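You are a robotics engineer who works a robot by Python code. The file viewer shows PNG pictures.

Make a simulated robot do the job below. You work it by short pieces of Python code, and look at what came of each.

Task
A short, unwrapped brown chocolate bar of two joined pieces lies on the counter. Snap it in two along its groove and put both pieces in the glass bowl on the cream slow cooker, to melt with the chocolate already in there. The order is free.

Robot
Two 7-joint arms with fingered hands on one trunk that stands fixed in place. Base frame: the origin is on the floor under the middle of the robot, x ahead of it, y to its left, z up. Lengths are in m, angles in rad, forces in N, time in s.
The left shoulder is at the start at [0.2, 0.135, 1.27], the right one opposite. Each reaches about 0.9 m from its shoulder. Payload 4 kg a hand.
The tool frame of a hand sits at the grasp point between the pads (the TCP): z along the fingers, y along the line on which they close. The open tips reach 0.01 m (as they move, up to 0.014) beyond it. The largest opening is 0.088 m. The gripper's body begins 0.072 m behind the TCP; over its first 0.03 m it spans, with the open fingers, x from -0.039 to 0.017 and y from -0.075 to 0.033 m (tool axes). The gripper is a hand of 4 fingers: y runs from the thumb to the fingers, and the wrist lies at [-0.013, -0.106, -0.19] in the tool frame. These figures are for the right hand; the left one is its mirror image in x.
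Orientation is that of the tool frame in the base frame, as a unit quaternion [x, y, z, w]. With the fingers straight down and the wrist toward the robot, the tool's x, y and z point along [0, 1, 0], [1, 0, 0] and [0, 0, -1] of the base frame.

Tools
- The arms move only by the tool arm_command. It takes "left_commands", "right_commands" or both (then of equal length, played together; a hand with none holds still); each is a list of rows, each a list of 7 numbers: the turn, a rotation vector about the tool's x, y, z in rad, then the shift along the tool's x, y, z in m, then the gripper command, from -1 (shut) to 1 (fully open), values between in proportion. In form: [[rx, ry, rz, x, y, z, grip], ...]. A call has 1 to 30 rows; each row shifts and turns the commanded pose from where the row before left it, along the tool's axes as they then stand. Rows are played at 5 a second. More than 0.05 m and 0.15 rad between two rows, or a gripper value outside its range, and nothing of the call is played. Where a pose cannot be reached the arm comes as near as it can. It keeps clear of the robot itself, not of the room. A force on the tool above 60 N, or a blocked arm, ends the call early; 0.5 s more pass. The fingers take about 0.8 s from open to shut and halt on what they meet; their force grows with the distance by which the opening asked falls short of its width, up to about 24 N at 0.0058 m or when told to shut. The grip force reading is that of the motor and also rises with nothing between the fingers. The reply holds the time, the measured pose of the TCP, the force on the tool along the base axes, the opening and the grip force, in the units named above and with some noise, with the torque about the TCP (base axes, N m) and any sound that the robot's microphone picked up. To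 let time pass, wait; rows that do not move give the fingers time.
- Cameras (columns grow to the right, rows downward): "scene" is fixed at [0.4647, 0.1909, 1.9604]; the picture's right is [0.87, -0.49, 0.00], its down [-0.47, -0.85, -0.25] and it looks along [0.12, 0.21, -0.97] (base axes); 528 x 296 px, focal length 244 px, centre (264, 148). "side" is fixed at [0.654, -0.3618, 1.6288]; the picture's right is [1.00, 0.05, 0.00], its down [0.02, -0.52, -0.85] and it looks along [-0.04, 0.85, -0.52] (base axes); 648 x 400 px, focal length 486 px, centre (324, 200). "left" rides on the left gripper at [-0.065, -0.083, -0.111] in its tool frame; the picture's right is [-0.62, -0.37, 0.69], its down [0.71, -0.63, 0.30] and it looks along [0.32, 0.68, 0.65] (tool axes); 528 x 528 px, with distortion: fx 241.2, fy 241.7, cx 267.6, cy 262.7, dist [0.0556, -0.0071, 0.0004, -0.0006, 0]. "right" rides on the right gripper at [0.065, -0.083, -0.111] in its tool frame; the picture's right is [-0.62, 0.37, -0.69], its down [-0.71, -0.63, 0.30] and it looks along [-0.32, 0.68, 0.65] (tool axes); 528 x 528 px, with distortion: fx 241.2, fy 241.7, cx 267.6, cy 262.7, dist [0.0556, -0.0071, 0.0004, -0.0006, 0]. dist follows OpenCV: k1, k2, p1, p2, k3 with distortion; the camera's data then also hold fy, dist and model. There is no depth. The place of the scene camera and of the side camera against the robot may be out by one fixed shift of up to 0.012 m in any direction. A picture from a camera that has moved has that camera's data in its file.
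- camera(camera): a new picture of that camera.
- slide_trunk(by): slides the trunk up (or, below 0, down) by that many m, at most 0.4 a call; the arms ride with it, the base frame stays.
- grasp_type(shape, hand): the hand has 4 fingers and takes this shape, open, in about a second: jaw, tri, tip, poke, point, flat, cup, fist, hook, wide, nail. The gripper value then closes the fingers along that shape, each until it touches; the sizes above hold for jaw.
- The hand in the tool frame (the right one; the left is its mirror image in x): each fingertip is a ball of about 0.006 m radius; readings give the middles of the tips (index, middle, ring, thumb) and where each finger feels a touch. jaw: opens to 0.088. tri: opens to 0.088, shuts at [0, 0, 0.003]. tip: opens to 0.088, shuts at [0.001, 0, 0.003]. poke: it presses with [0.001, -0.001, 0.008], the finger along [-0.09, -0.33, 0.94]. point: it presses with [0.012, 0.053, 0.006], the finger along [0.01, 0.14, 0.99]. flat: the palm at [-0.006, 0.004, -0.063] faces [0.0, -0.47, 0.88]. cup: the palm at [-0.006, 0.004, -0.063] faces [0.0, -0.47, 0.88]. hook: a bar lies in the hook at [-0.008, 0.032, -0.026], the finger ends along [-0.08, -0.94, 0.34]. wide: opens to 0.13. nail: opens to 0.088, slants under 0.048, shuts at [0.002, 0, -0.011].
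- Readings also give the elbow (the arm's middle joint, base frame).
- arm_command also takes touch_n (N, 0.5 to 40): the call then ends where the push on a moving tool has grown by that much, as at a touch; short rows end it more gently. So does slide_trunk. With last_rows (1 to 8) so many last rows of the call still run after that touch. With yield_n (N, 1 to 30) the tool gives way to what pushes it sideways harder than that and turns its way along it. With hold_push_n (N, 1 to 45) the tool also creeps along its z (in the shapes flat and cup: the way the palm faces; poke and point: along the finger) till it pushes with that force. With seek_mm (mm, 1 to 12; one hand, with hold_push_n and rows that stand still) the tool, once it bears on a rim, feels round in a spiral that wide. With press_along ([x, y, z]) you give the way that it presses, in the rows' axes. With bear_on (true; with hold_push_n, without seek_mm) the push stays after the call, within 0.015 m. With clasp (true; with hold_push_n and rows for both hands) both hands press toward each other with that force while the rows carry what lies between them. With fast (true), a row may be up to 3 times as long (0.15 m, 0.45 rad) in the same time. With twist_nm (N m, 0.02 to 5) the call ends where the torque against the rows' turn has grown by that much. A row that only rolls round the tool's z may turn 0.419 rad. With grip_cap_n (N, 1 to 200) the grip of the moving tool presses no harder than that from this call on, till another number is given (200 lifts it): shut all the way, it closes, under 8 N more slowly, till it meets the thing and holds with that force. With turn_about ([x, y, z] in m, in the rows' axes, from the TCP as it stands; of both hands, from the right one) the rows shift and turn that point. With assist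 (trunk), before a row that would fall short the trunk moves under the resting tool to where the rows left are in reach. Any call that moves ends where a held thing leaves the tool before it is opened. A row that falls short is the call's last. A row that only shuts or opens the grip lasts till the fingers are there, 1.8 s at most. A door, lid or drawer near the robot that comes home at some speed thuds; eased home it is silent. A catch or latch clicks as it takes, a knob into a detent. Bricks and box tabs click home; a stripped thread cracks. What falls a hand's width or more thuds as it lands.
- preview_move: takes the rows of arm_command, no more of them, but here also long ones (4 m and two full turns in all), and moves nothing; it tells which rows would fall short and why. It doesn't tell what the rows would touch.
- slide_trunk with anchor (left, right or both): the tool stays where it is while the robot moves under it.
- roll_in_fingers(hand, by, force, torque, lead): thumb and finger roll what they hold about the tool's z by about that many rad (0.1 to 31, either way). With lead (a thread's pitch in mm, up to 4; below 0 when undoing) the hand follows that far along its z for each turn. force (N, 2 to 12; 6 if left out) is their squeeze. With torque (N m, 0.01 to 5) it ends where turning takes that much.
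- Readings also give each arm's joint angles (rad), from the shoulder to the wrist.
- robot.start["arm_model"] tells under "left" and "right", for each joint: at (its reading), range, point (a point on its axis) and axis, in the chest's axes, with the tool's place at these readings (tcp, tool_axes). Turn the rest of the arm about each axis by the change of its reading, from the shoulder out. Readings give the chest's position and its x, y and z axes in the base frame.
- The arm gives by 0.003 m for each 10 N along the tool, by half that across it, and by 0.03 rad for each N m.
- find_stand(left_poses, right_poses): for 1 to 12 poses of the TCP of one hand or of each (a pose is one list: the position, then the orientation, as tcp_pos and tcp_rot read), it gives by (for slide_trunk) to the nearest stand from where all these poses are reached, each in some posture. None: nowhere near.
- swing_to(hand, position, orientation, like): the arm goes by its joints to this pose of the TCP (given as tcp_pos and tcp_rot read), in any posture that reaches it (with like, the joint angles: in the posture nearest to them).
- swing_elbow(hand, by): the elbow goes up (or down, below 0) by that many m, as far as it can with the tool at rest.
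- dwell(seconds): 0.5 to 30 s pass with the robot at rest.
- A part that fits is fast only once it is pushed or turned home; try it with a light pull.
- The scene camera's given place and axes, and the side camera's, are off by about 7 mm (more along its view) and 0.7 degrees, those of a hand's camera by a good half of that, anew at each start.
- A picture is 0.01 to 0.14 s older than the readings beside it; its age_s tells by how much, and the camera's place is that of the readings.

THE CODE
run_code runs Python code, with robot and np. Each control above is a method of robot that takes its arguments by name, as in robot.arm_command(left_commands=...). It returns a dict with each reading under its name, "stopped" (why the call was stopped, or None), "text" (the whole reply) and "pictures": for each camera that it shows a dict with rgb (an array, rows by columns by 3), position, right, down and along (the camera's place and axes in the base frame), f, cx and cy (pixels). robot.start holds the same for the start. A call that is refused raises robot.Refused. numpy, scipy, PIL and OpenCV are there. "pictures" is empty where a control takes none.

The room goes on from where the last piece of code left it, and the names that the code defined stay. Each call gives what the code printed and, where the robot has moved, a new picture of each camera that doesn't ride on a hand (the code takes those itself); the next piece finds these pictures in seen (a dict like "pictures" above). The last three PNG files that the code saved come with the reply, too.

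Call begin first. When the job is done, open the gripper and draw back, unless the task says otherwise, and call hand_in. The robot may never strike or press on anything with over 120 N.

Request:
begin()

```text
The code runs in /workdir/runs/start0.
time_s: 0.0
left_tcp_pos: [0.3731, 0.4192, 1.3444]
left_tcp_rot: [0.707, 0.707, 0.0, 0.0]
left_force: [-0.5, 0.1, -0.2]
left_ft_torque: [0.02, 0.01, 0.01]
left_opening: 0.0875
left_gripper_force: 0.0
left_shape: jaw
left_fingertips: [[-0.0055, 0.0497, 0.0024], [0.0101, 0.0495, 0.0033], [0.0228, 0.05, 0.0], [-0.0001, -0.0494, 0.0008]]
left_joint angles: [1.026, -0.112, -0.298, 2.105, 0.684, 1.079, -1.639]
left_elbow: [0.185, 0.1358, 1.631]
right_tcp_pos: [0.4941, 0.0244, 1.3582]
right_tcp_rot: [0.707, 0.707, -0.001, -0.001]
right_force: [-1.8, 0.2, 0.8]
right_ft_torque: [-0.02, 0.04, 0.02]
right_opening: 0.0875
right_gripper_force: 0.0
right_shape: jaw
right_fingertips: [[0.0052, 0.0487, 0.0022], [-0.0086, 0.0506, 0.0029], [-0.0236, 0.0499, 0.0004], [0.0001, -0.0513, 0.0015]]
right_joint angles: [-0.305, -0.325, 0.272, 2.234, -0.4, 0.709, 0.826]
right_elbow: [0.1189, -0.1483, 1.6221]
trunk travel left (down, up): [-0.725, 0.045]
chest position: [0.2026, 0.0003, 1.2699]
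chest axes: [[1.0, -0.0002, -0.0009], [0.0002, 1.0, -0.0002], [0.0009, 0.0002, 1.0]]
at 0 s; pictures: scene, side
```

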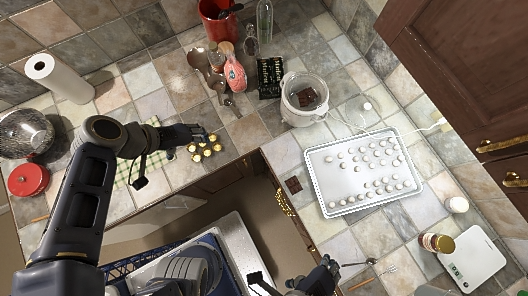

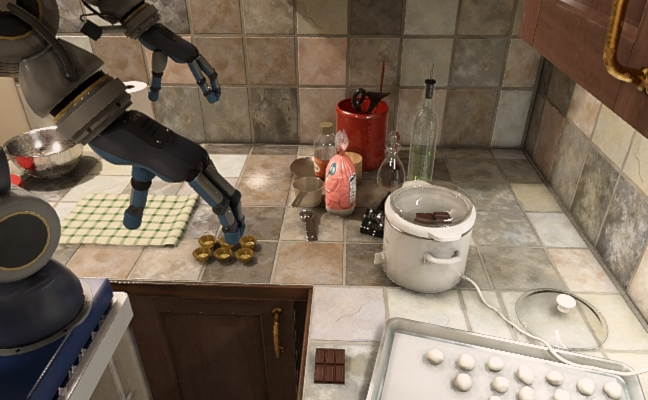

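```python
import numpy as np, cv2, json
from PIL import Image
print(robot.start.keys())
print(robot.start['arm_model'])
P=robot.start['pictures']
for k,v in P.items():
    print(k,{a:b for a,b in v.items() if a!='rgb'})
def save(name,rgb,box=None,s=1):
    im=Image.fromarray(np.asarray(rgb).astype(np.uint8))
    if box: im=im.crop(box)
    if s!=1: im=im.resize((int(im.width*s),int(im.height*s)),Image.BICUBIC)
    im.save(name)
save('a.png',P['scene']['rgb'],(220,40,440,240),5)
save('b.png',P['side']['rgb'],(270,150,520,400),4)
r=robot.camera(camera='right')
print({a:b for a,b in r['pictures']['right'].items() if a!='rgb'})
l=robot.camera(camera='left')
save('c.png',np.hstack([l['pictures']['left']['rgb'],r['pictures']['right']['rgb']]),None,1.5)
```

```text
dict_keys(['stopped', 'text', 'time_s', 'left_tcp_pos', 'left_tcp_rot', 'left_force', 'left_ft_torque', 'left_opening', 'left_gripper_force', 'left_shape', 'left_fingertips', 'left_joint angles', 'left_elbow', 'right_tcp_pos', 'right_tcp_rot', 'right_force', 'right_ft_torque', 'right_opening', 'right_gripper_force', 'right_shape', 'right_fingertips', 'right_joint angles', 'right_elbow', 'trunk travel left (down, up)', 'chest position', 'chest axes', 'pictures', 'arm_model'])
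{'left': {'at': [1.02625, -0.1124, -0.2981, 2.10452, 0.68382, 1.07861, -1.63852], 'range': [[-2.16421, 2.16421], [-1.46608, 2.05949], [-2.56563, 2.56563], [0.03491, 2.56563], [-2.86234, 2.86234], [-2.00713, 2.00713], [-3.00197, 3.00197]], 'point': [[-0.001, 0.1348, -0.1495], [-0.0011, 0.1347, 0.0005], [-0.0075, 0.1243, 0.1079], [-0.0134, 0.1358, 0.3626], [0.0135, 0.2408, 0.354], [0.0651, 0.4319, 0.2643], [0.1072, 0.4319, 0.2084]], 'axis': [[-0.0009, -0.0002, 1.0], [-0.8553, 0.5181, -0.0006], [0.059, 0.0962, -0.9936], [-0.9688, 0.2456, -0.0337], [-0.2373, -0.8794, 0.4128], [-0.7963, -0.0673, -0.6012], [-0.6025, 0.0, 0.7981]], 'slides': [False, False, False, False, False, False, False], 'tcp': [0.1711, 0.4193, 0.0746], 'tool_axes': [[0.0003, 1.0, 0.0003], [1.0, -0.0003, 0.0009], [0.0009, 0.0003, -1.0]]}, 'right': {'at': [-0.30613, -0.32463, 0.27245, 2.2342, -0.39881, 0.70773, 0.82624], 'range': [[-2.16421, 2.16421], [-1.46608, 2.05949], [-2.56563, 2.56563], [0.03491, 2.56563], [-2.86234, 2.86234], [-2.00713, 2.00713], [-3.00197, 3.00197]], 'point': [[-0.001, -0.1352, -0.1496], [-0.0011, -0.1353, 0.0004], [-0.0341, -0.1457, 0.1029], [-0.0818, -0.1503, 0.3533], [0.0101, -0.0921, 0.3531], [0.186, 0.0118, 0.279], [0.2282, 0.0118, 0.2232]], 'axis': [[0.0009, 0.0002, -1.0], [-0.3013, 0.9535, 0.0], [-0.3049, -0.0963, 0.9475], [-0.5333, 0.8416, -0.0861], [0.8095, 0.4781, -0.3408], [-0.5868, 0.6779, -0.4429], [0.6025, 0.0001, -0.7981]], 'slides': [False, False, False, False, False, False, False], 'tcp': [0.2921, 0.0244, 0.0893], 'tool_axes': [[0.0001, 1.0, 0.0003], [1.0, -0.0001, 0.0009], [0.0009, 0.0003, -1.0]]}}
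scene {'position': array([0.4647, 0.1909, 1.9604]), 'right': array([ 0.8723, -0.489 ,  0.    ]), 'down': array([-0.474 , -0.8455, -0.2457]), 'along': array([ 0.1201,  0.2143, -0.9694]), 'f': 243.9, 'cx': 264.0, 'cy': 148.0, 'age_s': 0.122}
right {'position': array([0.4116, 0.09  , 1.4693]), 'right': array([ 0.3697, -0.6202,  0.6919]), 'down': array([-0.6313, -0.714 , -0.3028]), 'along': array([ 0.6817, -0.3248, -0.6555]), 'f': 241.2, 'cx': 267.6, 'cy': 262.7, 'fy': 241.7, 'dist': array([ 0.0556, -0.0071,  0.0004, -0.0006,  0.    ]), 'model': 'radial', 'age_s': 0.044}
left {'position': array([0.2886, 0.355 , 1.4544]), 'right': array([-0.37  , -0.6207, -0.6913]), 'down': array([-0.6299,  0.7146, -0.3045]), 'along': array([ 0.6828,  0.3227, -0.6554]), 'f': 241.2, 'cx': 267.6, 'cy': 262.7, 'fy': 241.7, 'dist': array([ 0.0556, -0.0071,  0.0004, -0.0006,  0.    ]), 'model': 'radial', 'age_s': 0.04}
side {'position': array([ 0.654 , -0.3618,  1.6288]), 'right': array([0.999 , 0.0453, 0.    ]), 'down': array([ 0.0238, -0.5236, -0.8516]), 'along': array([-0.0386,  0.8508, -0.5241]), 'f': 485.5, 'cx': 324.0, 'cy': 200.0, 'age_s': 0.058}
{'position': array([0.4116, 0.09  , 1.4693]), 'right': array([ 0.3697, -0.6202,  0.6919]), 'down': array([-0.6313, -0.714 , -0.3028]), 'along': array([ 0.6817, -0.3248, -0.6555]), 'f': 241.2, 'cx': 267.6, 'cy': 262.7, 'fy': 241.7, 'dist': array([ 0.0556, -0.0071,  0.0004, -0.0006,  0.    ]), 'model': 'radial', 'age_s': 0.044}
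at 0 s; pictures: a.png, b.png, c.png
```

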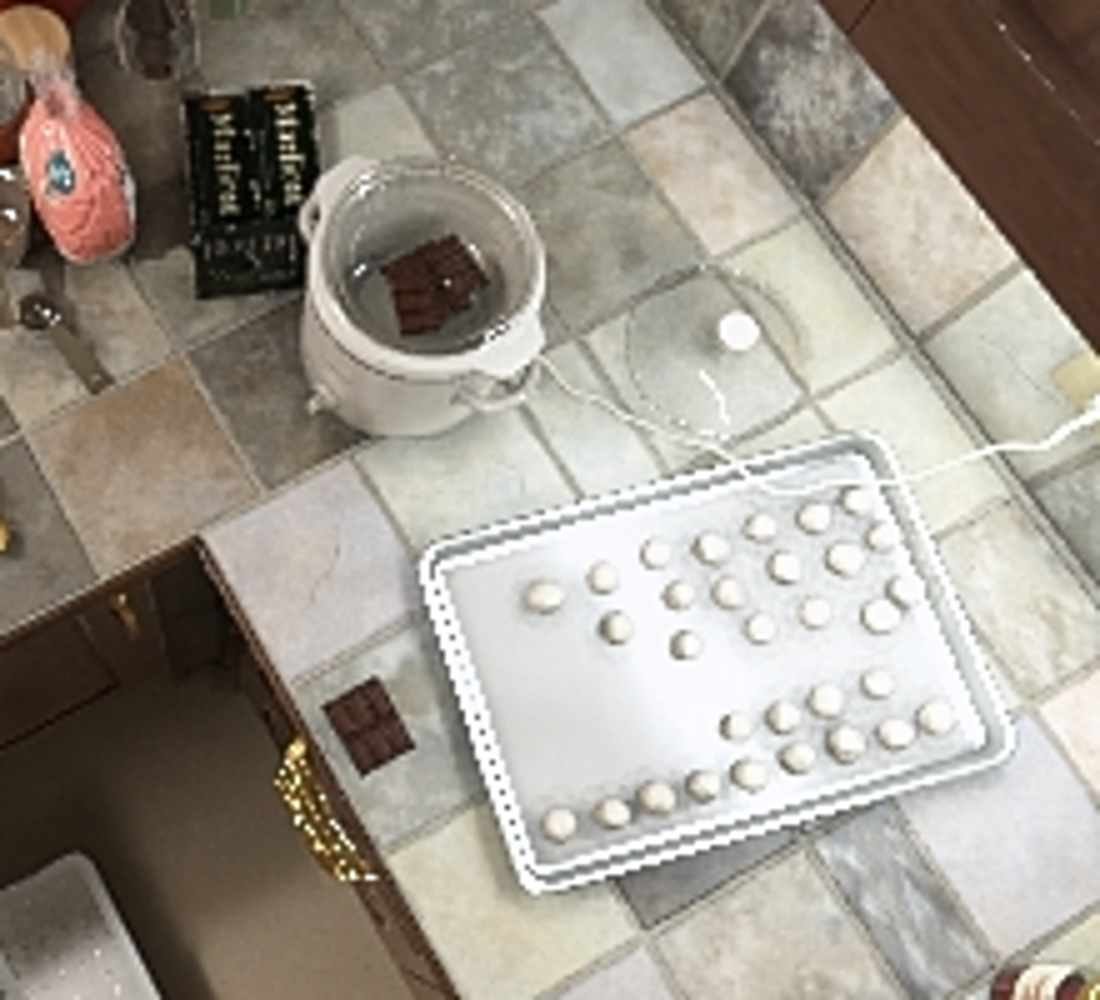

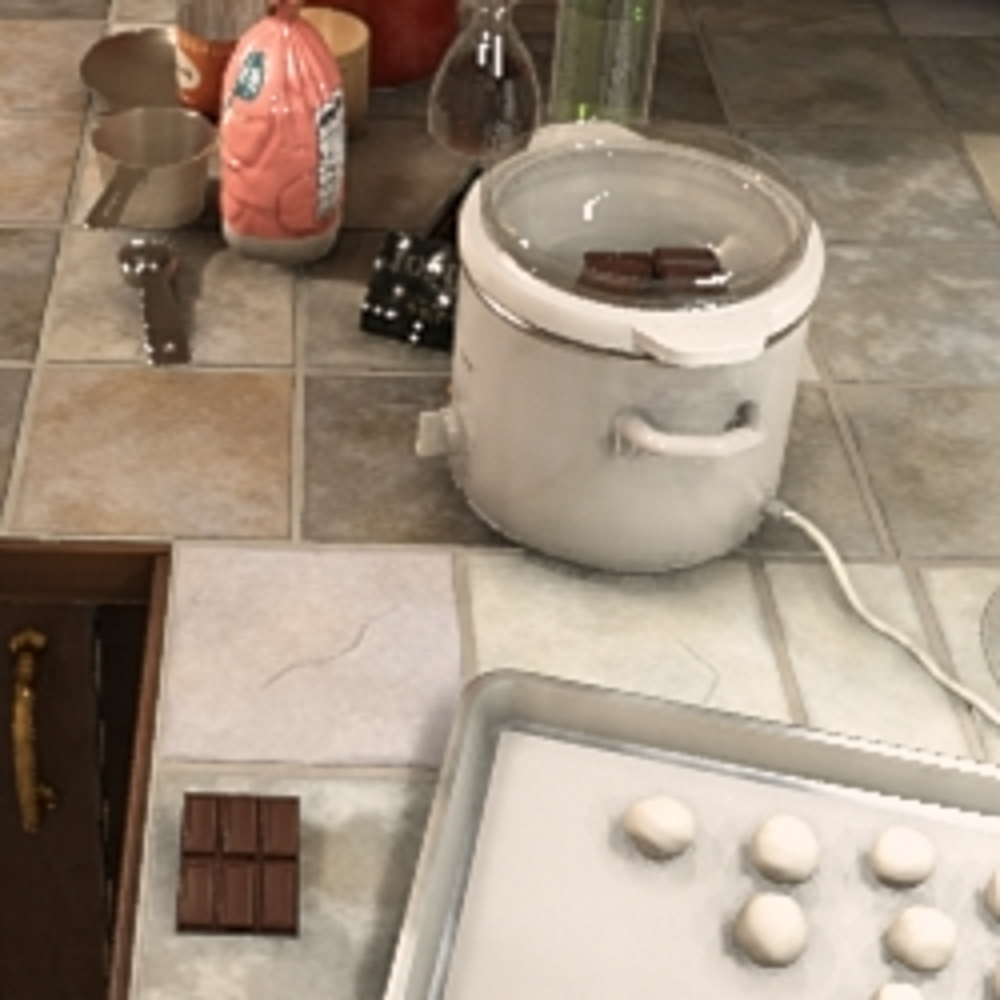

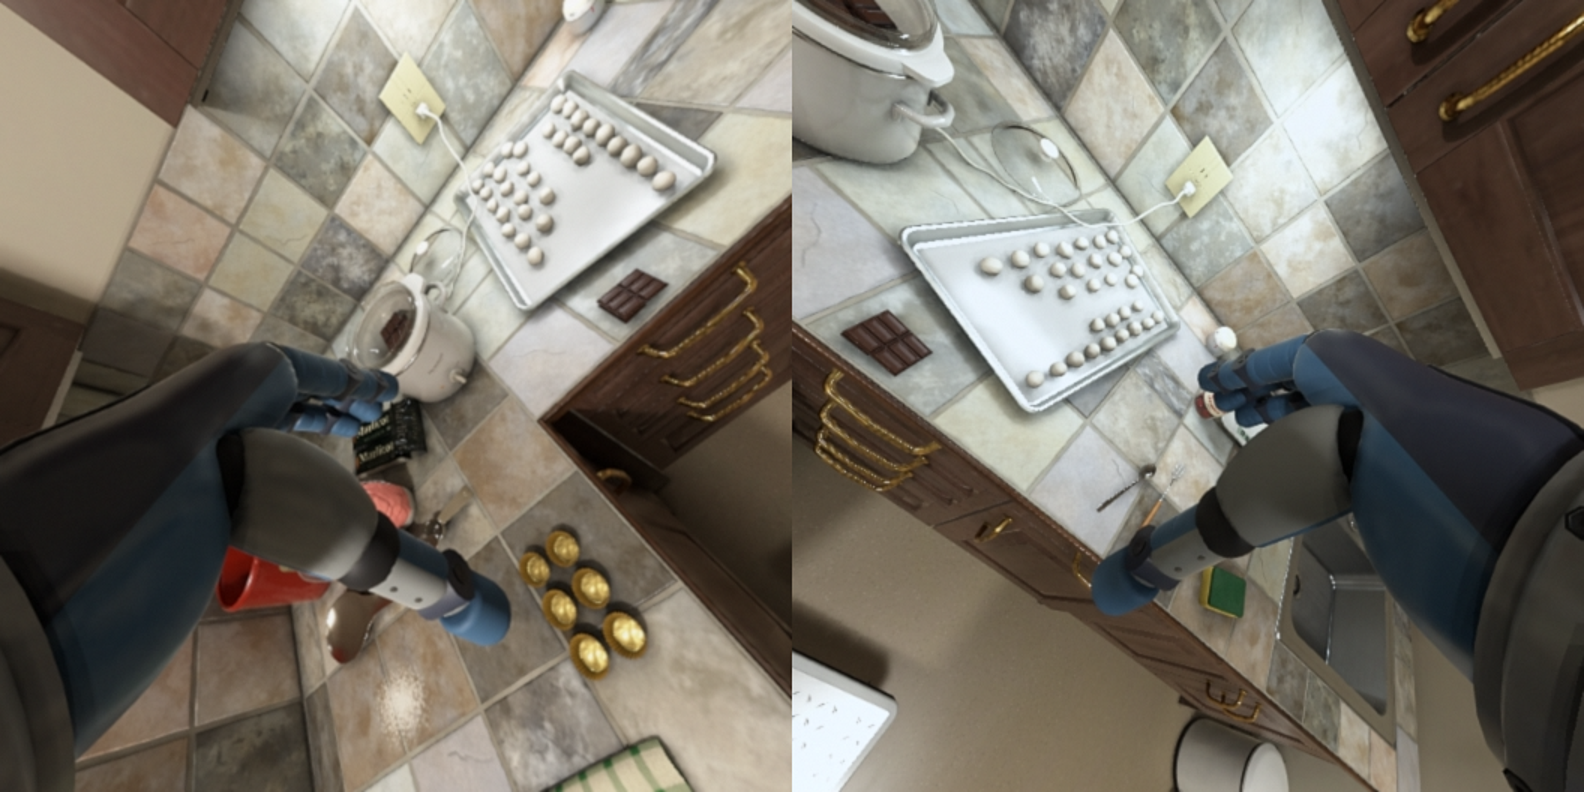

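```python
from scipy.spatial.transform import Rotation as Rot
from scipy.optimize import least_squares
def ray(c,u,v):
    if 'dist' in c:
        K=np.array([[c['f'],0,c['cx']],[0,c.get('fy',c['f']),c['cy']],[0,0,1]])
        x,y=cv2.undistortPoints(np.array([[[u,v]]],float),K,np.array(c['dist']))[0,0]
    else:
        x,y=(u-c['cx'])/c['f'],(v-c['cy'])/c['f']
    d=np.array(c['along'])+x*np.array(c['right'])+y*np.array(c['down'])
    return np.array(c['position']),d/np.linalg.norm(d)
def proj(c,p):
    q=np.array(p)-c['position']
    x,y,z=q@c['right'],q@c['down'],q@c['along']
    x/=z;y/=z
    if 'dist' in c:
        k1,k2,p1,p2,k3=c['dist'];r2=x*x+y*y;s=1+k1*r2+k2*r2*r2+k3*r2**3
        x,y=x*s+2*p1*x*y+p2*(r2+2*x*x),y*s+p1*(r2+2*y*y)+2*p2*x*y
    return np.array([c['cx']+c['f']*x,c['cy']+c.get('fy',c['f'])*y])
def onz(c,u,v,z):
    o,d=ray(c,u,v);return o+d*(z-o[2])/d[2]
def tri(obs):
    A=np.zeros((3,3));b=np.zeros(3);R=[ray(*o) for o in obs]
    for o,d in R:
        M=np.eye(3)-np.outer(d,d);A+=M;b+=M@o
    p=np.linalg.solve(A,b)
    return p,[round(float(np.linalg.norm((np.eye(3)-np.outer(d,d))@(p-o))),4) for o,d in R]
np.set_printoptions(precision=4,suppress=True)
L0=l['pictures']['left'];R0=r['pictures']['right'];SC=P['scene'];SD=P['side']
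sd=[(186,793),(299,796),(299,936),(177,931)]
sc=[(325,706),(377,677),(415,747),(365,776)]
lf=[(597,298),(624,322),(668,285),(637,269)]
rt=[(841,335),(887,309),(932,350),(895,376)]
lf=[(624,322),(597,298),(637,269),(668,285)]
for a,b,c,d in zip(sd,sc,lf,rt):
    o=[(SD,270+a[0]/4,150+a[1]/4),(SC,220+b[0]/5,40+b[1]/5),(L0,c[0]/1.5,c[1]/1.5),(R0,d[0]/1.5-528,d[1]/1.5)]
    print(tri(o),tri(o[:2])[0],tri(o[2:])[0])
print('corner',tri([(SD,270+172/4,150+543/4),(SC,220+200/5,40+535/5),(L0,541/1.5,419/1.5)]))
print('choc in bowl',tri([(SD,270+650/4,150+268/4),(SC,220+435/5,40+283/5),(L0,397/1.5,328/1.5)]))
save('a.png',L0['rgb'],(370,150,470,250),9)
save('b.png',R0['rgb'],(10,180,110,280),9)
save('c.png',SD['rgb'],(295,330,365,400),12)
```

```text
(array([0.6035, 0.2533, 0.919 ]), [0.0112, 0.0043, 0.0062, 0.003]) [0.6057 0.2512 0.9297] [0.6052 0.2525 0.9074]
(array([0.6557, 0.2499, 0.9293]), [0.0091, 0.0056, 0.0051, 0.0014]) [0.657  0.2506 0.9308] [0.6527 0.2487 0.9312]
(array([0.6565, 0.186 , 0.9136]), [0.0093, 0.0069, 0.0072, 0.0046]) [0.6573 0.1848 0.9179] [0.6555 0.186  0.9126]
(array([0.6045, 0.186 , 0.9115]), [0.0091, 0.0045, 0.007, 0.0023]) [0.6062 0.1847 0.919 ] [0.605  0.1849 0.9046]
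corner (array([0.5847, 0.4366, 0.9097]), [0.0107, 0.0031, 0.0078])
choc in bowl (array([0.8363, 0.4933, 1.0579]), [0.0099, 0.0038, 0.0066])
at 0 s; pictures: a.png, b.png, c.png
```

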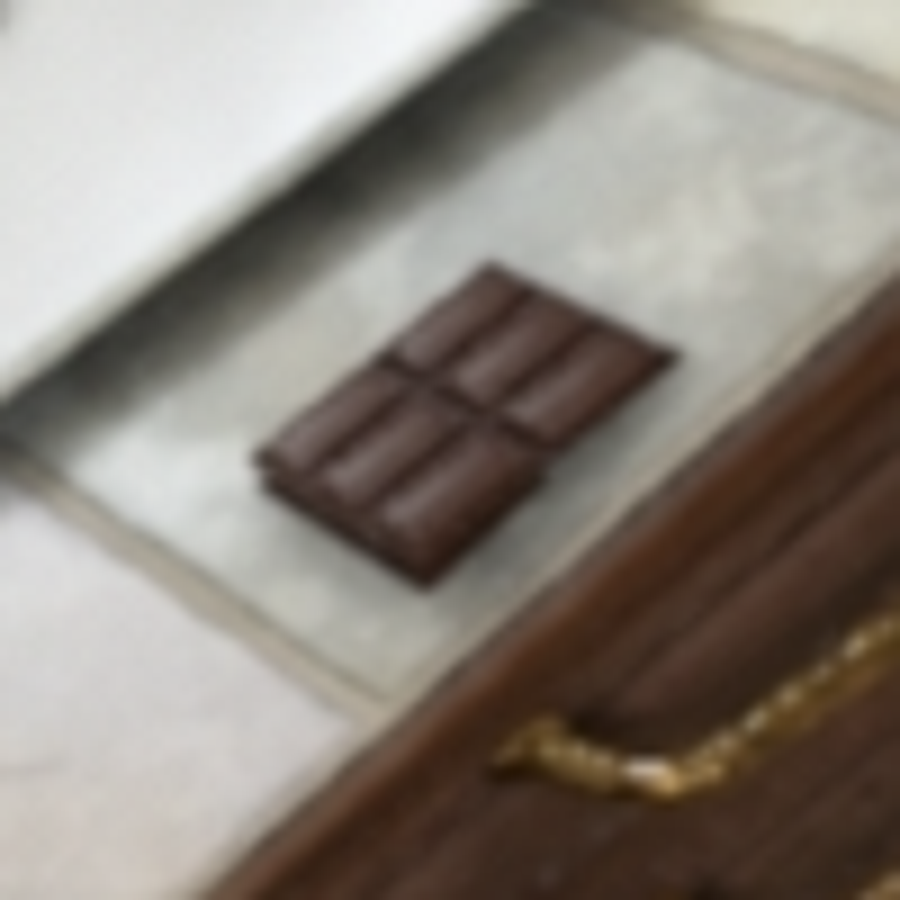

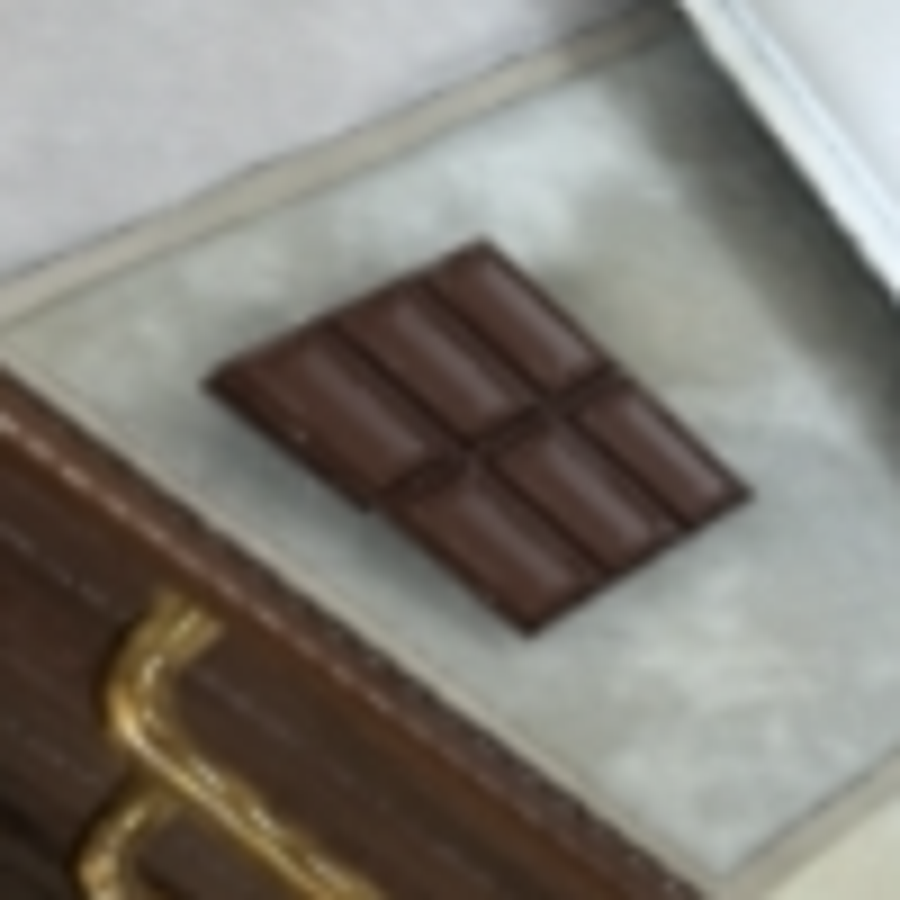

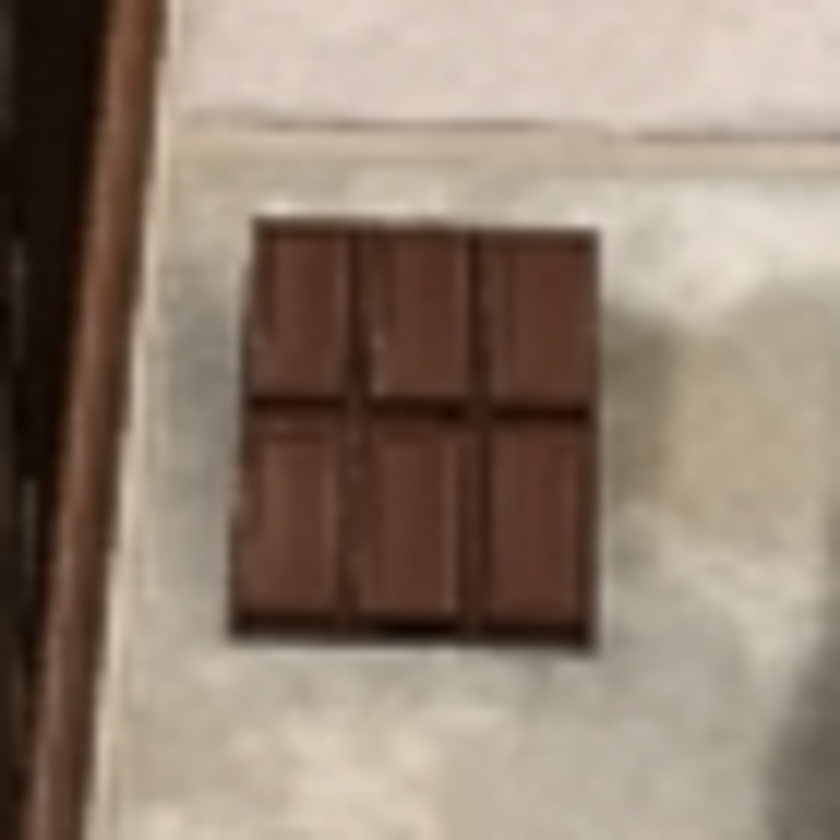

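```python
ST=dict(robot.start)
def upd(res):
    for k,v in res.items():
        if k not in('pictures',): ST[k]=v
    return res
def pose(h):
    return np.array(ST[h+'_tcp_pos'],float),Rot.from_quat(ST[h+'_tcp_rot'])
GR={'left':1.0,'right':1.0}
def rows_between(p0,R0_,p1,R1,g,step=0.03,ast=0.1,n=None):
    dR=(R0_.inv()*R1).as_rotvec()
    if n is None: n=int(max(1,np.ceil(np.linalg.norm(p1-p0)/step),np.ceil(np.linalg.norm(dR)/ast)))
    rows=[];Rc=R0_
    for i in range(n):
        d=Rc.inv().apply((p1-p0)/n)
        rows.append([*map(float,dR/n),*map(float,d),float(g)])
        Rc=Rc*Rot.from_rotvec(dR/n)
    return rows
def brief(res,hs=('left','right')):
    s='t=%.1f stopped=%s'%(res.get('time_s',-1),res.get('stopped'))
    for h in hs:
        if h+'_tcp_pos' in res:
            s+='\n  %s p=%s q=%s F=%s T=%s open=%s gf=%s'%(h,res[h+'_tcp_pos'],res[h+'_tcp_rot'],res.get(h+'_force'),res.get(h+'_ft_torque'),res.get(h+'_opening'),res.get(h+'_gripper_force'))
    print(s)
def mk(y,z):
    z=np.array(z,float);z/=np.linalg.norm(z);y=np.array(y,float);y-=z*(y@z);y/=np.linalg.norm(y)
    return Rot.from_matrix(np.column_stack([np.cross(y,z),y,z]))
DOWN=mk([1,0,0],[0,0,-1])
def go(h,p=None,R=None,g=None,step=0.03,ast=0.1,preview=False,quiet=False,**kw):
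    p0,R0_=pose(h)
    p1=p0 if p is None else np.array(p,float); R1=R0_ if R is None else R
    if g is None: g=GR[h]
    rows=rows_between(p0,R0_,p1,R1,g,step,ast)
    if preview:
        res=robot.preview_move(**{h+'_commands':rows[:30]});print(res['text']);return res
    GR[h]=g
    for i in range(0,len(rows),30):
        res=upd(robot.arm_command(**{h+'_commands':rows[i:i+30]},**kw))
        if res['stopped']: break
    if not quiet: brief(res,(h,))
    return res
def cam(c): 
    res=robot.camera(camera=c); return res['pictures'][c]
go('right',[0.53,0.12,1.06],DOWN,preview=True)
```

```text
every row is in reach
right fingertips at the last pose, as now bent (base frame): [[0.579, 0.125, 1.059], [0.58, 0.111, 1.058], [0.58, 0.097, 1.061], [0.48, 0.12, 1.059]]
at 0 s; pictures: scene, side
```

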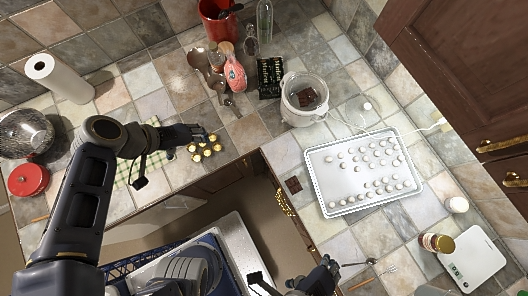

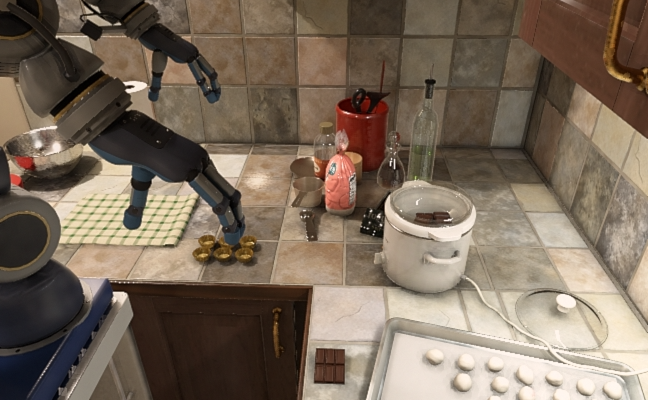

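```python
go('right',[0.55,0.12,1.06],DOWN)
R1=cam('right')
go('right',[0.57,0.14,0.98],DOWN)
R2=cam('right')
print(ST['right_joint angles'],ST['right_elbow'],ST['chest position'])
save('a.png',R1['rgb'],None,2)
save('b.png',R2['rgb'],None,2)
```

```text
t=3.3 stopped=None
  right p=[0.5491, 0.1191, 1.059] q=[0.707, 0.707, -0.001, -0.001] F=[0.1, -0.4, 0.6] T=[0.01, 0.0, -0.02] open=0.0876 gf=0.1
t=4.4 stopped=None
  right p=[0.5705, 0.1397, 0.9825] q=[0.707, 0.707, 0.002, 0.003] F=[0.1, -1.0, -0.2] T=[0.03, 0.01, 0.04] open=0.0876 gf=0.1
[-0.365, 0.92, 0.49, 2.173, -2.128, 0.873, 2.655] [0.4807, -0.0114, 1.4628] [0.203, 0.0006, 1.2699]
at 4 s; pictures: scene, side, a.png, b.png
```

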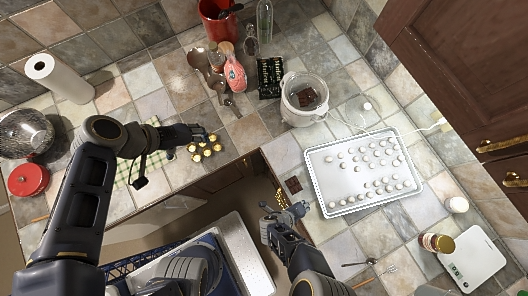

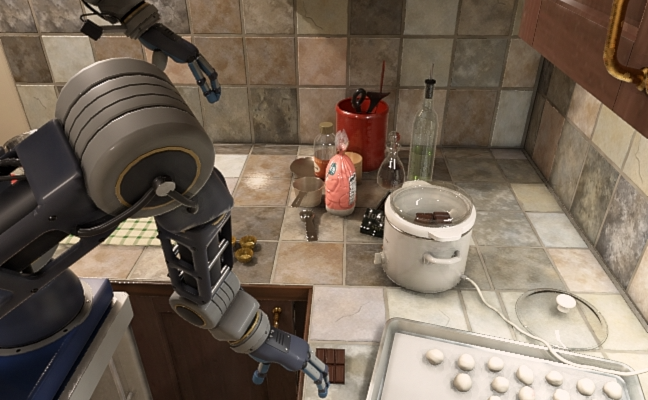

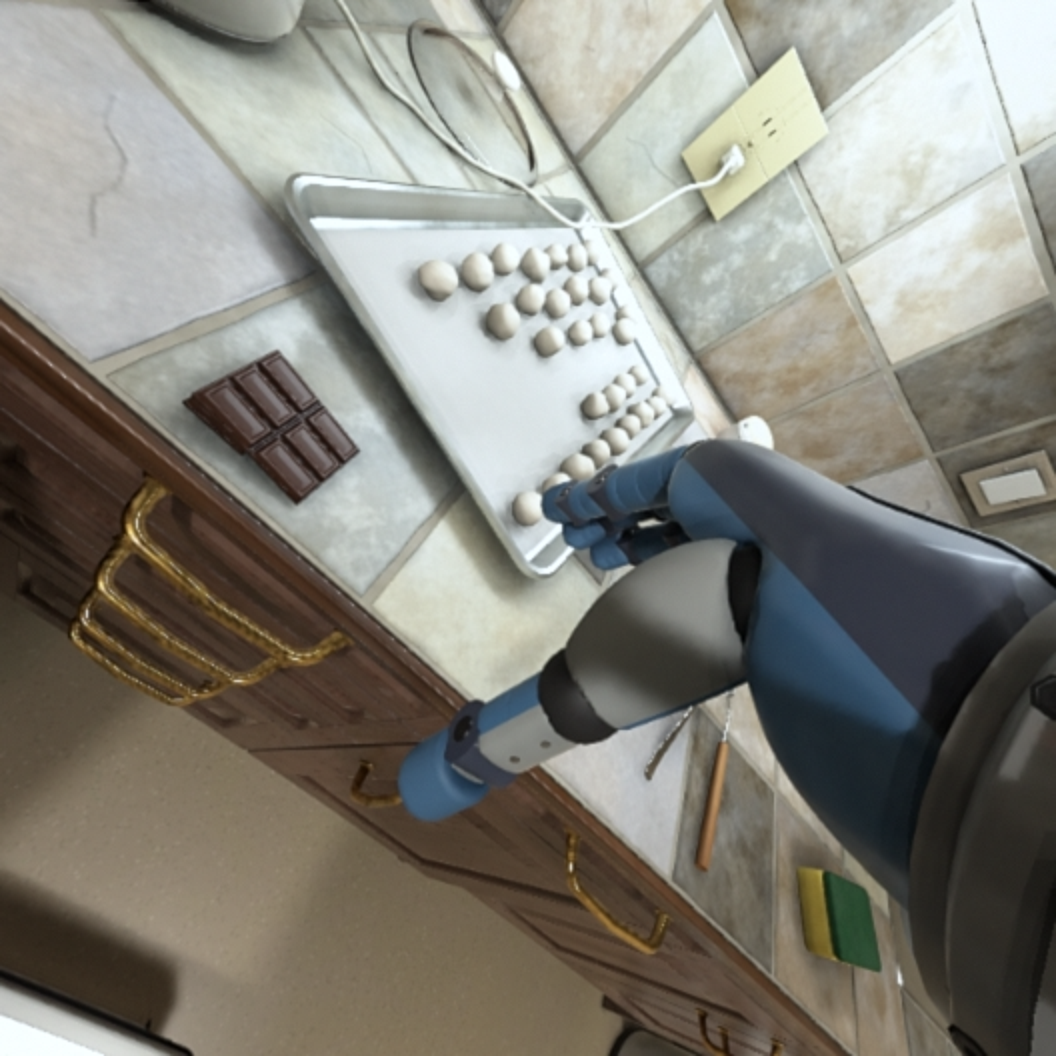

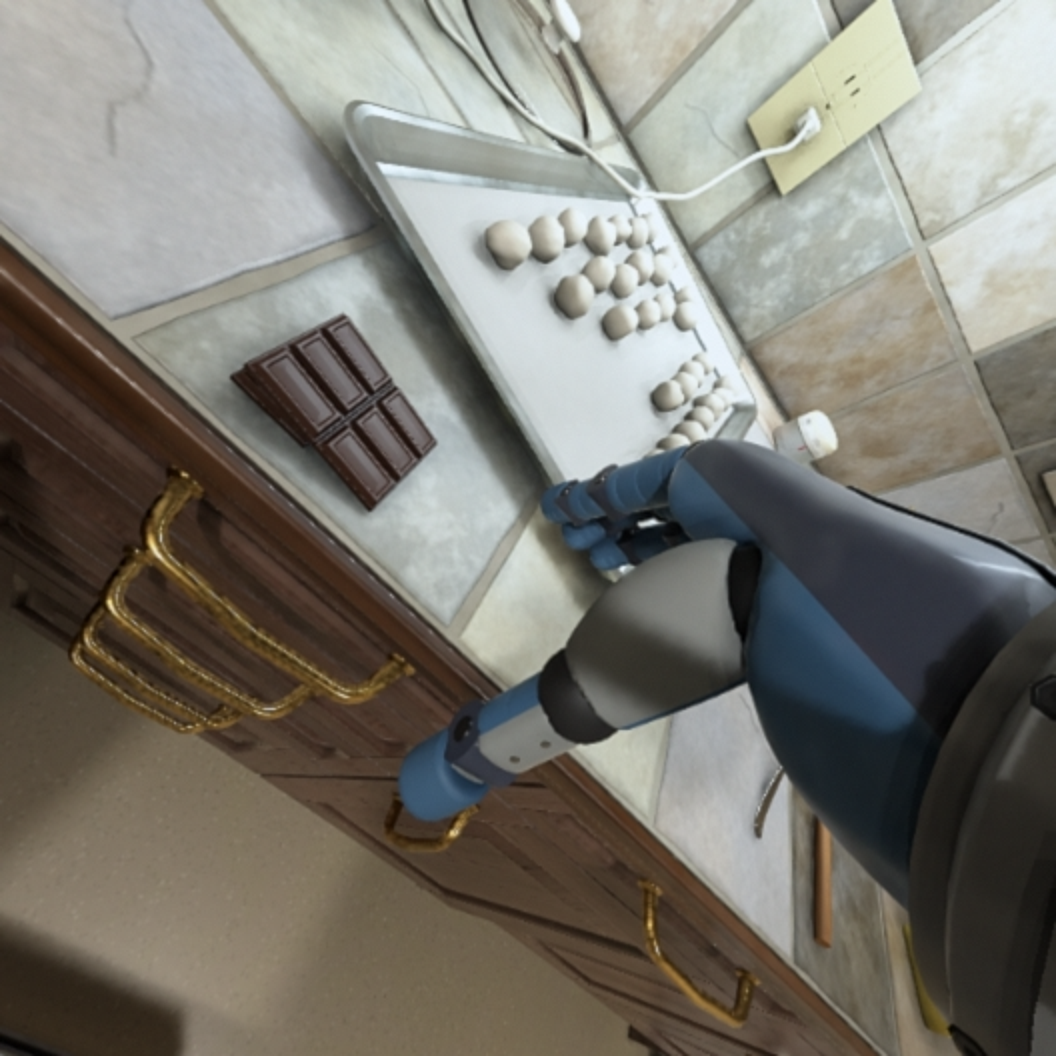

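```python
save('a.png',R2['rgb'],(105,145,230,270),8)
save('b.png',R1['rgb'],(80,160,190,270),9)
# lower view: tilt hand so that the camera looks more level
Rt=Rot.from_rotvec([0,-0.6,0])*DOWN
print(Rt.as_matrix())
pt=np.array([0.57,0.15,0.97])
print('cam',pt+Rt.apply([0.065,-0.083,-0.111]),'wrist',pt+Rt.apply([-0.013,-0.106,-0.19]),'tips',pt+Rt.apply([0,0.05,0]),pt+Rt.apply([0,-0.05,0]))
go('right',pt,Rt,preview=True)
```

```text
[[ 0.      0.8253  0.5646]
 [ 1.      0.      0.    ]
 [ 0.      0.5646 -0.8253]]
cam [0.4388 0.215  1.0147] wrist [0.3752 0.137  1.067 ] tips [0.6113 0.15   0.9982] [0.5287 0.15   0.9418]
every row is in reach
right fingertips at the last pose, as now bent (base frame): [[0.612, 0.157, 0.995], [0.614, 0.143, 0.995], [0.612, 0.129, 0.997], [0.53, 0.152, 0.94]]
at 4 s; pictures: scene, side, a.png, b.png
```

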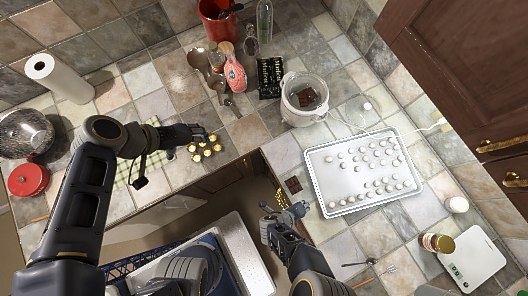

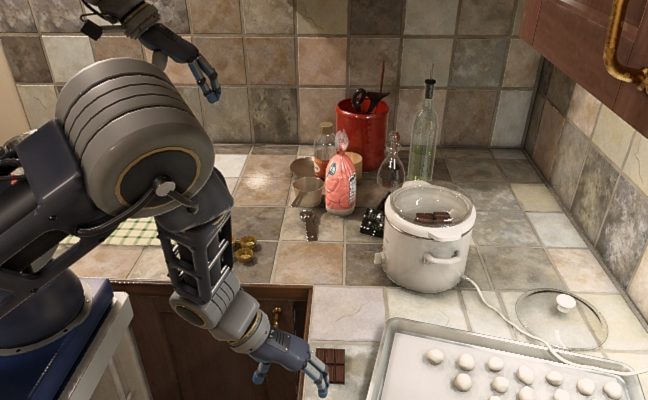

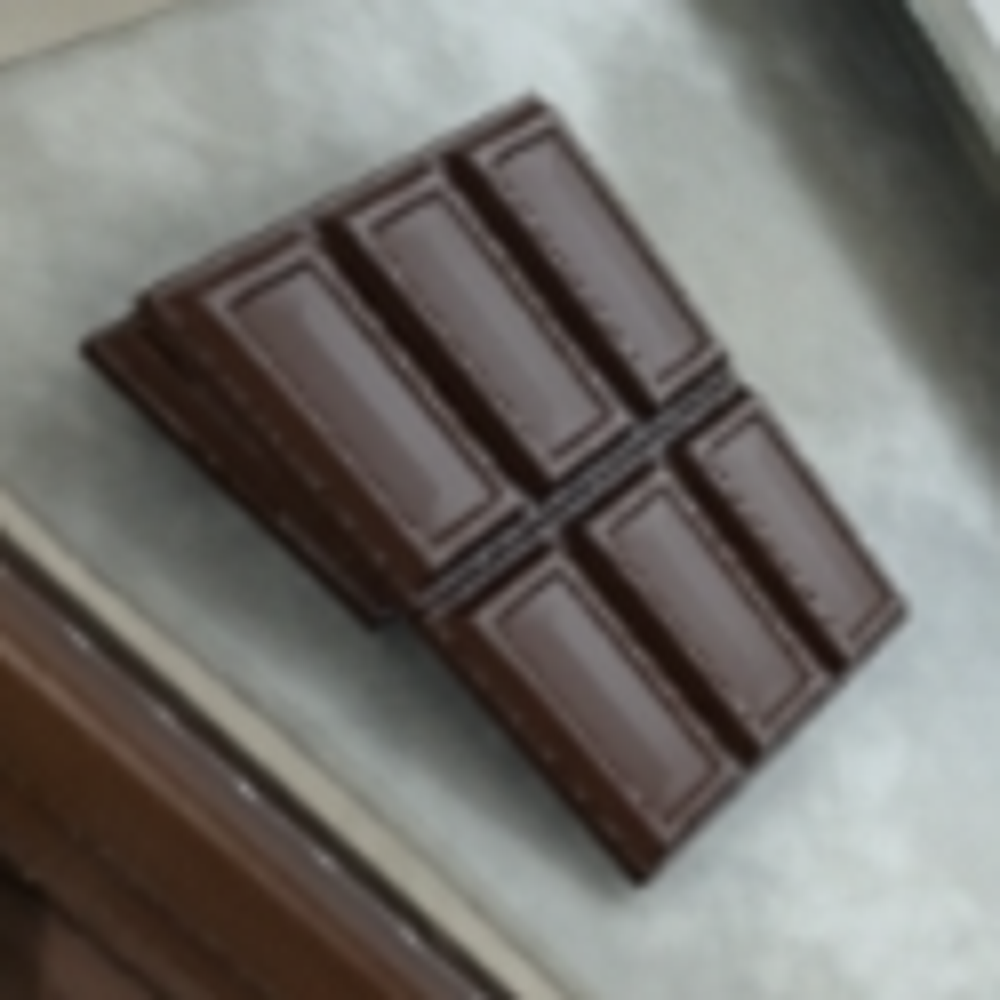

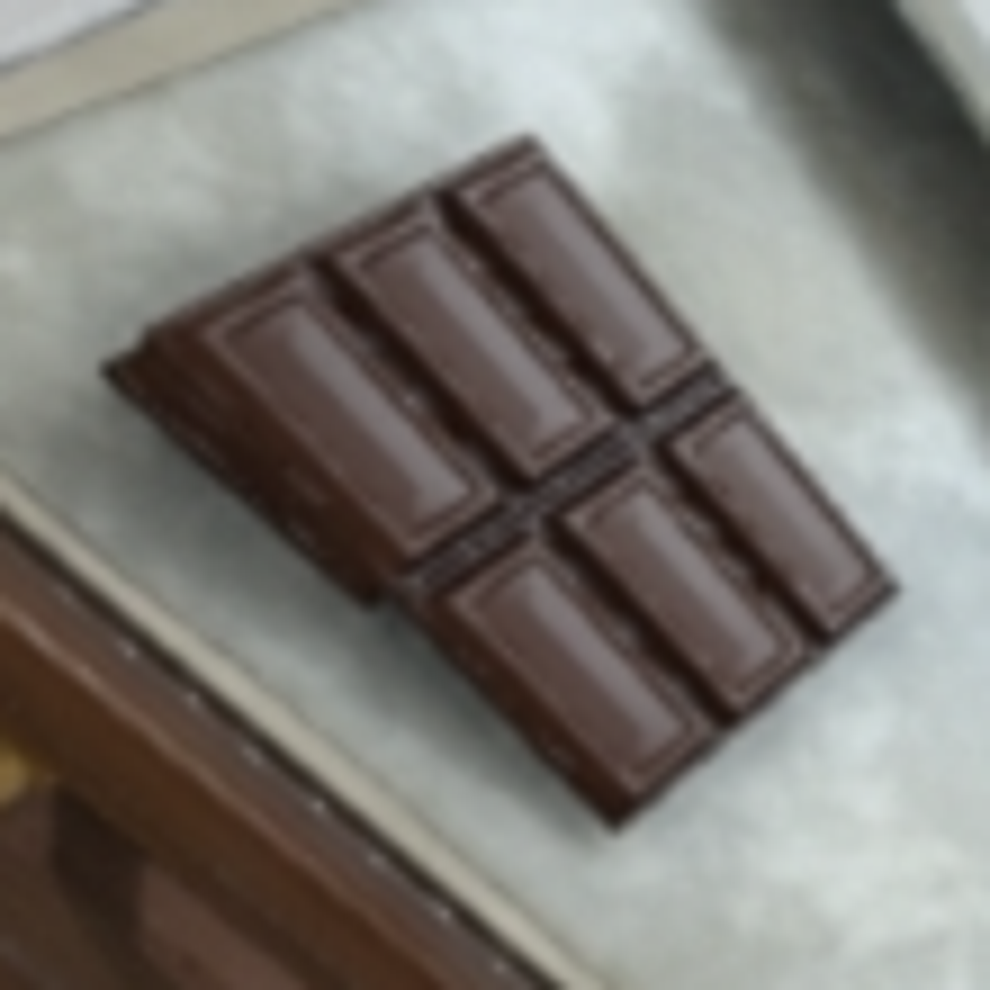

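```python
go('right',pt,Rt)
R3=cam('right')
Rt2=Rot.from_rotvec([0,-1.0,0])*DOWN
pt2=np.array([0.55,0.16,0.975])
print('cam',pt2+Rt2.apply([0.065,-0.083,-0.111]),'wrist',pt2+Rt2.apply([-0.013,-0.106,-0.19]),'tips',pt2+Rt2.apply([0,0.05,0]),pt2+Rt2.apply([0,-0.05,0]))
save('a.png',R3['rgb'],None,2)
u,v=proj(R3,[0.63,0.218,0.915]);print(u,v)
save('b.png',R3['rgb'],(int(u)-60,int(v)-60,int(u)+60,int(v)+60),8)
print(ST['right_joint angles'],ST['right_elbow'],ST['chest position'])
```

```text
t=6.0 stopped=None
  right p=[0.5719, 0.1528, 0.9701] q=[0.675, 0.677, 0.208, 0.207] F=[0.3, -0.1, -0.2] T=[0.01, 0.02, -0.03] open=0.0876 gf=0.1
cam [0.4118 0.225  0.9651] wrist [0.3328 0.147  0.9885] tips [0.577  0.16   1.0171] [0.523  0.16   0.9329]
148.12052947828266 254.29960522107936
[-0.562, 1.223, 0.447, 2.178, -2.354, 1.691, 2.991] [0.4886, 0.0664, 1.359] [0.2014, 0.001, 1.2688]
at 6 s; pictures: scene, side, a.png, b.png
```

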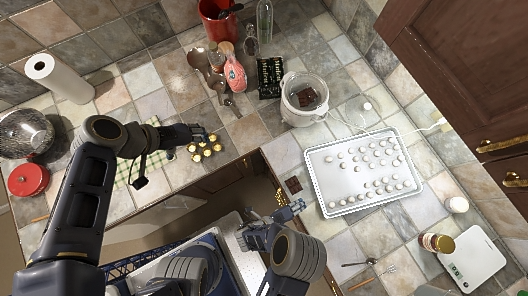

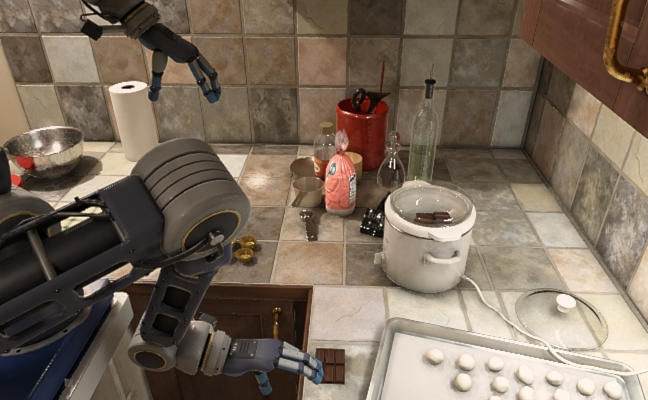

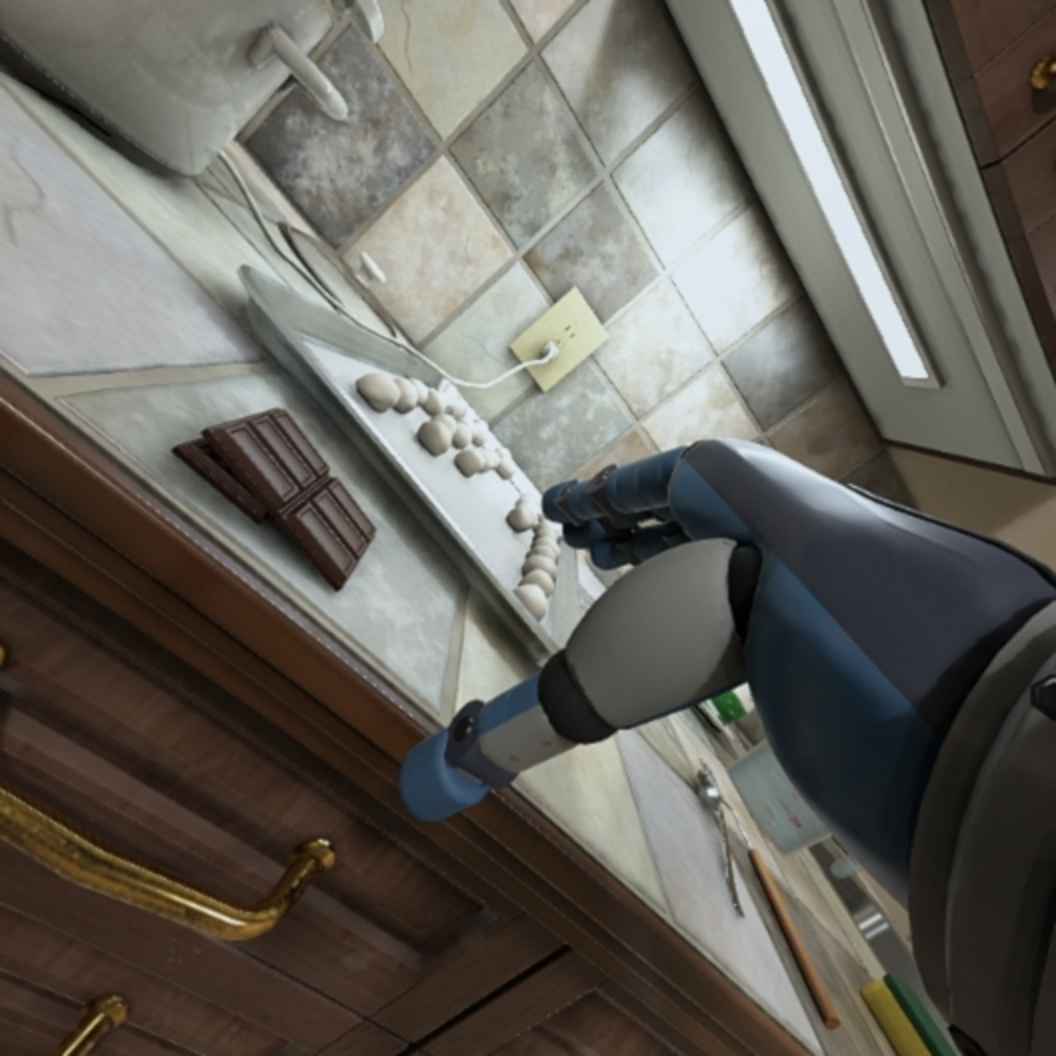

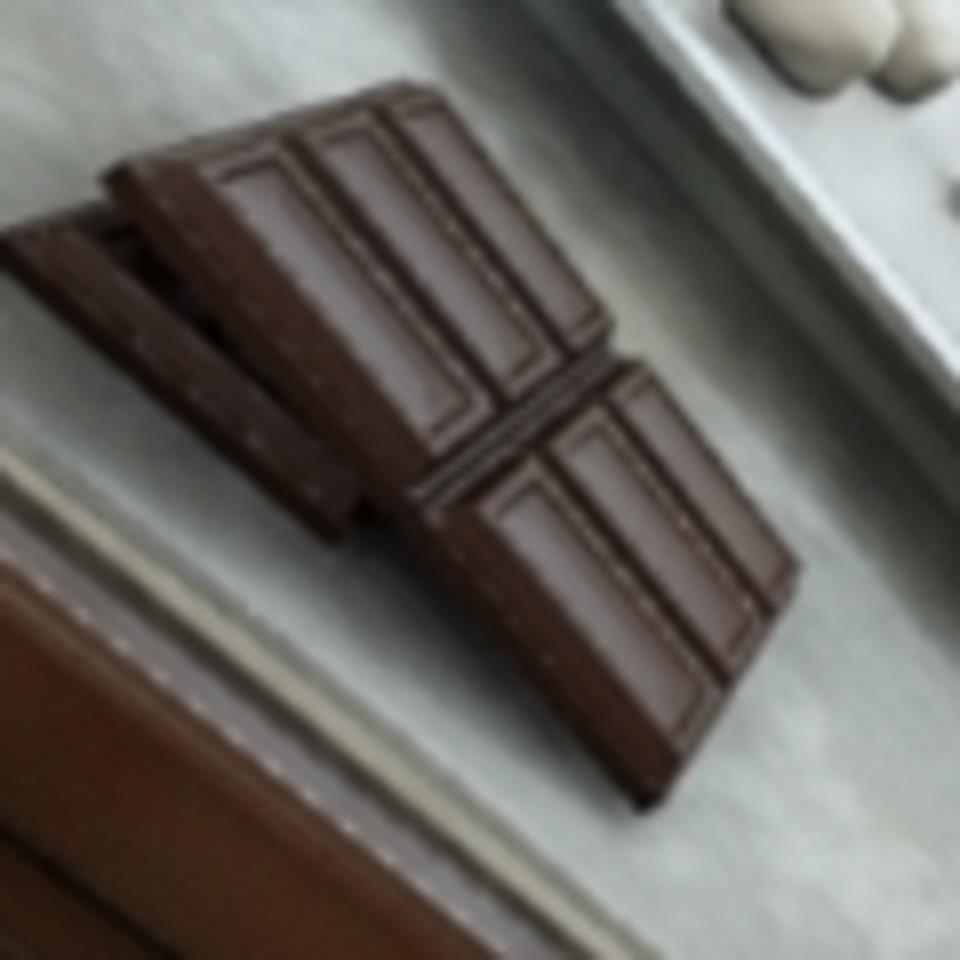

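```python
def cp(c,o,s,pt): return (c,o[0]+pt[0]/s-0.5,o[1]+pt[1]/s-0.5)
pts={'nl':[(148,330),(143,298),(108,178)],'fl':[(528,133),(533,95),(408,80)],'fr':[(900,588),(908,610),(800,572)],'nr':[(618,822),(643,875),(652,797)],
'ng':[(400,585),(415,605),(410,497)],'unl':[(103,370),(83,347),(0,240)],'unr':[(372,607),(375,627),(335,542)],
'top_nl':[(197,327),(197,297),(188,165)],'top_nr':[(632,790),(668,845),(683,757)],'top_ngl':[(415,560),(437,568),(437,462)],'top_ngr':[(437,600),(465,612),(475,507)],'top_fgl':[(708,358),(725,352),(612,325)],'top_fgr':[(745,395),(750,392),(640,362)]}
Q={}
for k,v in pts.items():
    o=[cp(R1,(80,160),9,v[0]),cp(R2,(105,145),8,v[1]),cp(R3,(88,194),8,v[2])]
    Q[k],e=tri(o);print(k,Q[k],e)
print('tile corner',tri([(R1,107/2,377/2),(R2,133/2,337/2),(R3,58/2,398/2)]))
print('tray corner',tri([(R1,297/2,177/2),(R2,355/2,103/2),(R3,243/2,268/2)]))
print(np.linalg.norm(Q['nl']-Q['nr']),np.linalg.norm(Q['nl']-Q['fl']),np.linalg.norm(Q['nr']-Q['fr']))
```

```text
nl [0.6051 0.2531 0.926 ] [0.0006, 0.0004, 0.0002]
fl [0.6563 0.2527 0.9288] [0.0005, 0.0004, 0.0001]
fr [0.6553 0.1884 0.9202] [0.0002, 0.0007, 0.0006]
nr [0.6046 0.1882 0.9171] [0.0004, 0.0008, 0.0003]
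ng [0.6045 0.2209 0.9231] [0.0005, 0.0007, 0.0002]
unl [0.6032 0.2543 0.9172] [0.0005, 0.0004, 0.0]
unr [0.6046 0.222  0.9154] [0.0003, 0.0005, 0.0002]
top_nl [0.6062 0.2501 0.9307] [0.0005, 0.0006, 0.0001]
top_nr [0.6064 0.1893 0.9211] [0.001, 0.001, 0.0002]
top_ngl [0.6066 0.2218 0.926 ] [0.0005, 0.0005, 0.0001]
top_ngr [0.6049 0.2172 0.9263] [0.0006, 0.0006, 0.0002]
top_fgl [0.6545 0.2224 0.9262] [0.0007, 0.0007, 0.0003]
top_fgr [0.6553 0.2174 0.9248] [0.0001, 0.0002, 0.0001]
tile corner (array([0.5901, 0.2772, 0.9138]), [0.0002, 0.0003, 0.0])
tray corner (array([0.7578, 0.3291, 0.9323]), [0.0003, 0.0005, 0.0003])
0.06547570758694594 0.05122149155327725 0.05080081150001249
at 6 s; pictures: none, as the robot has not moved
```

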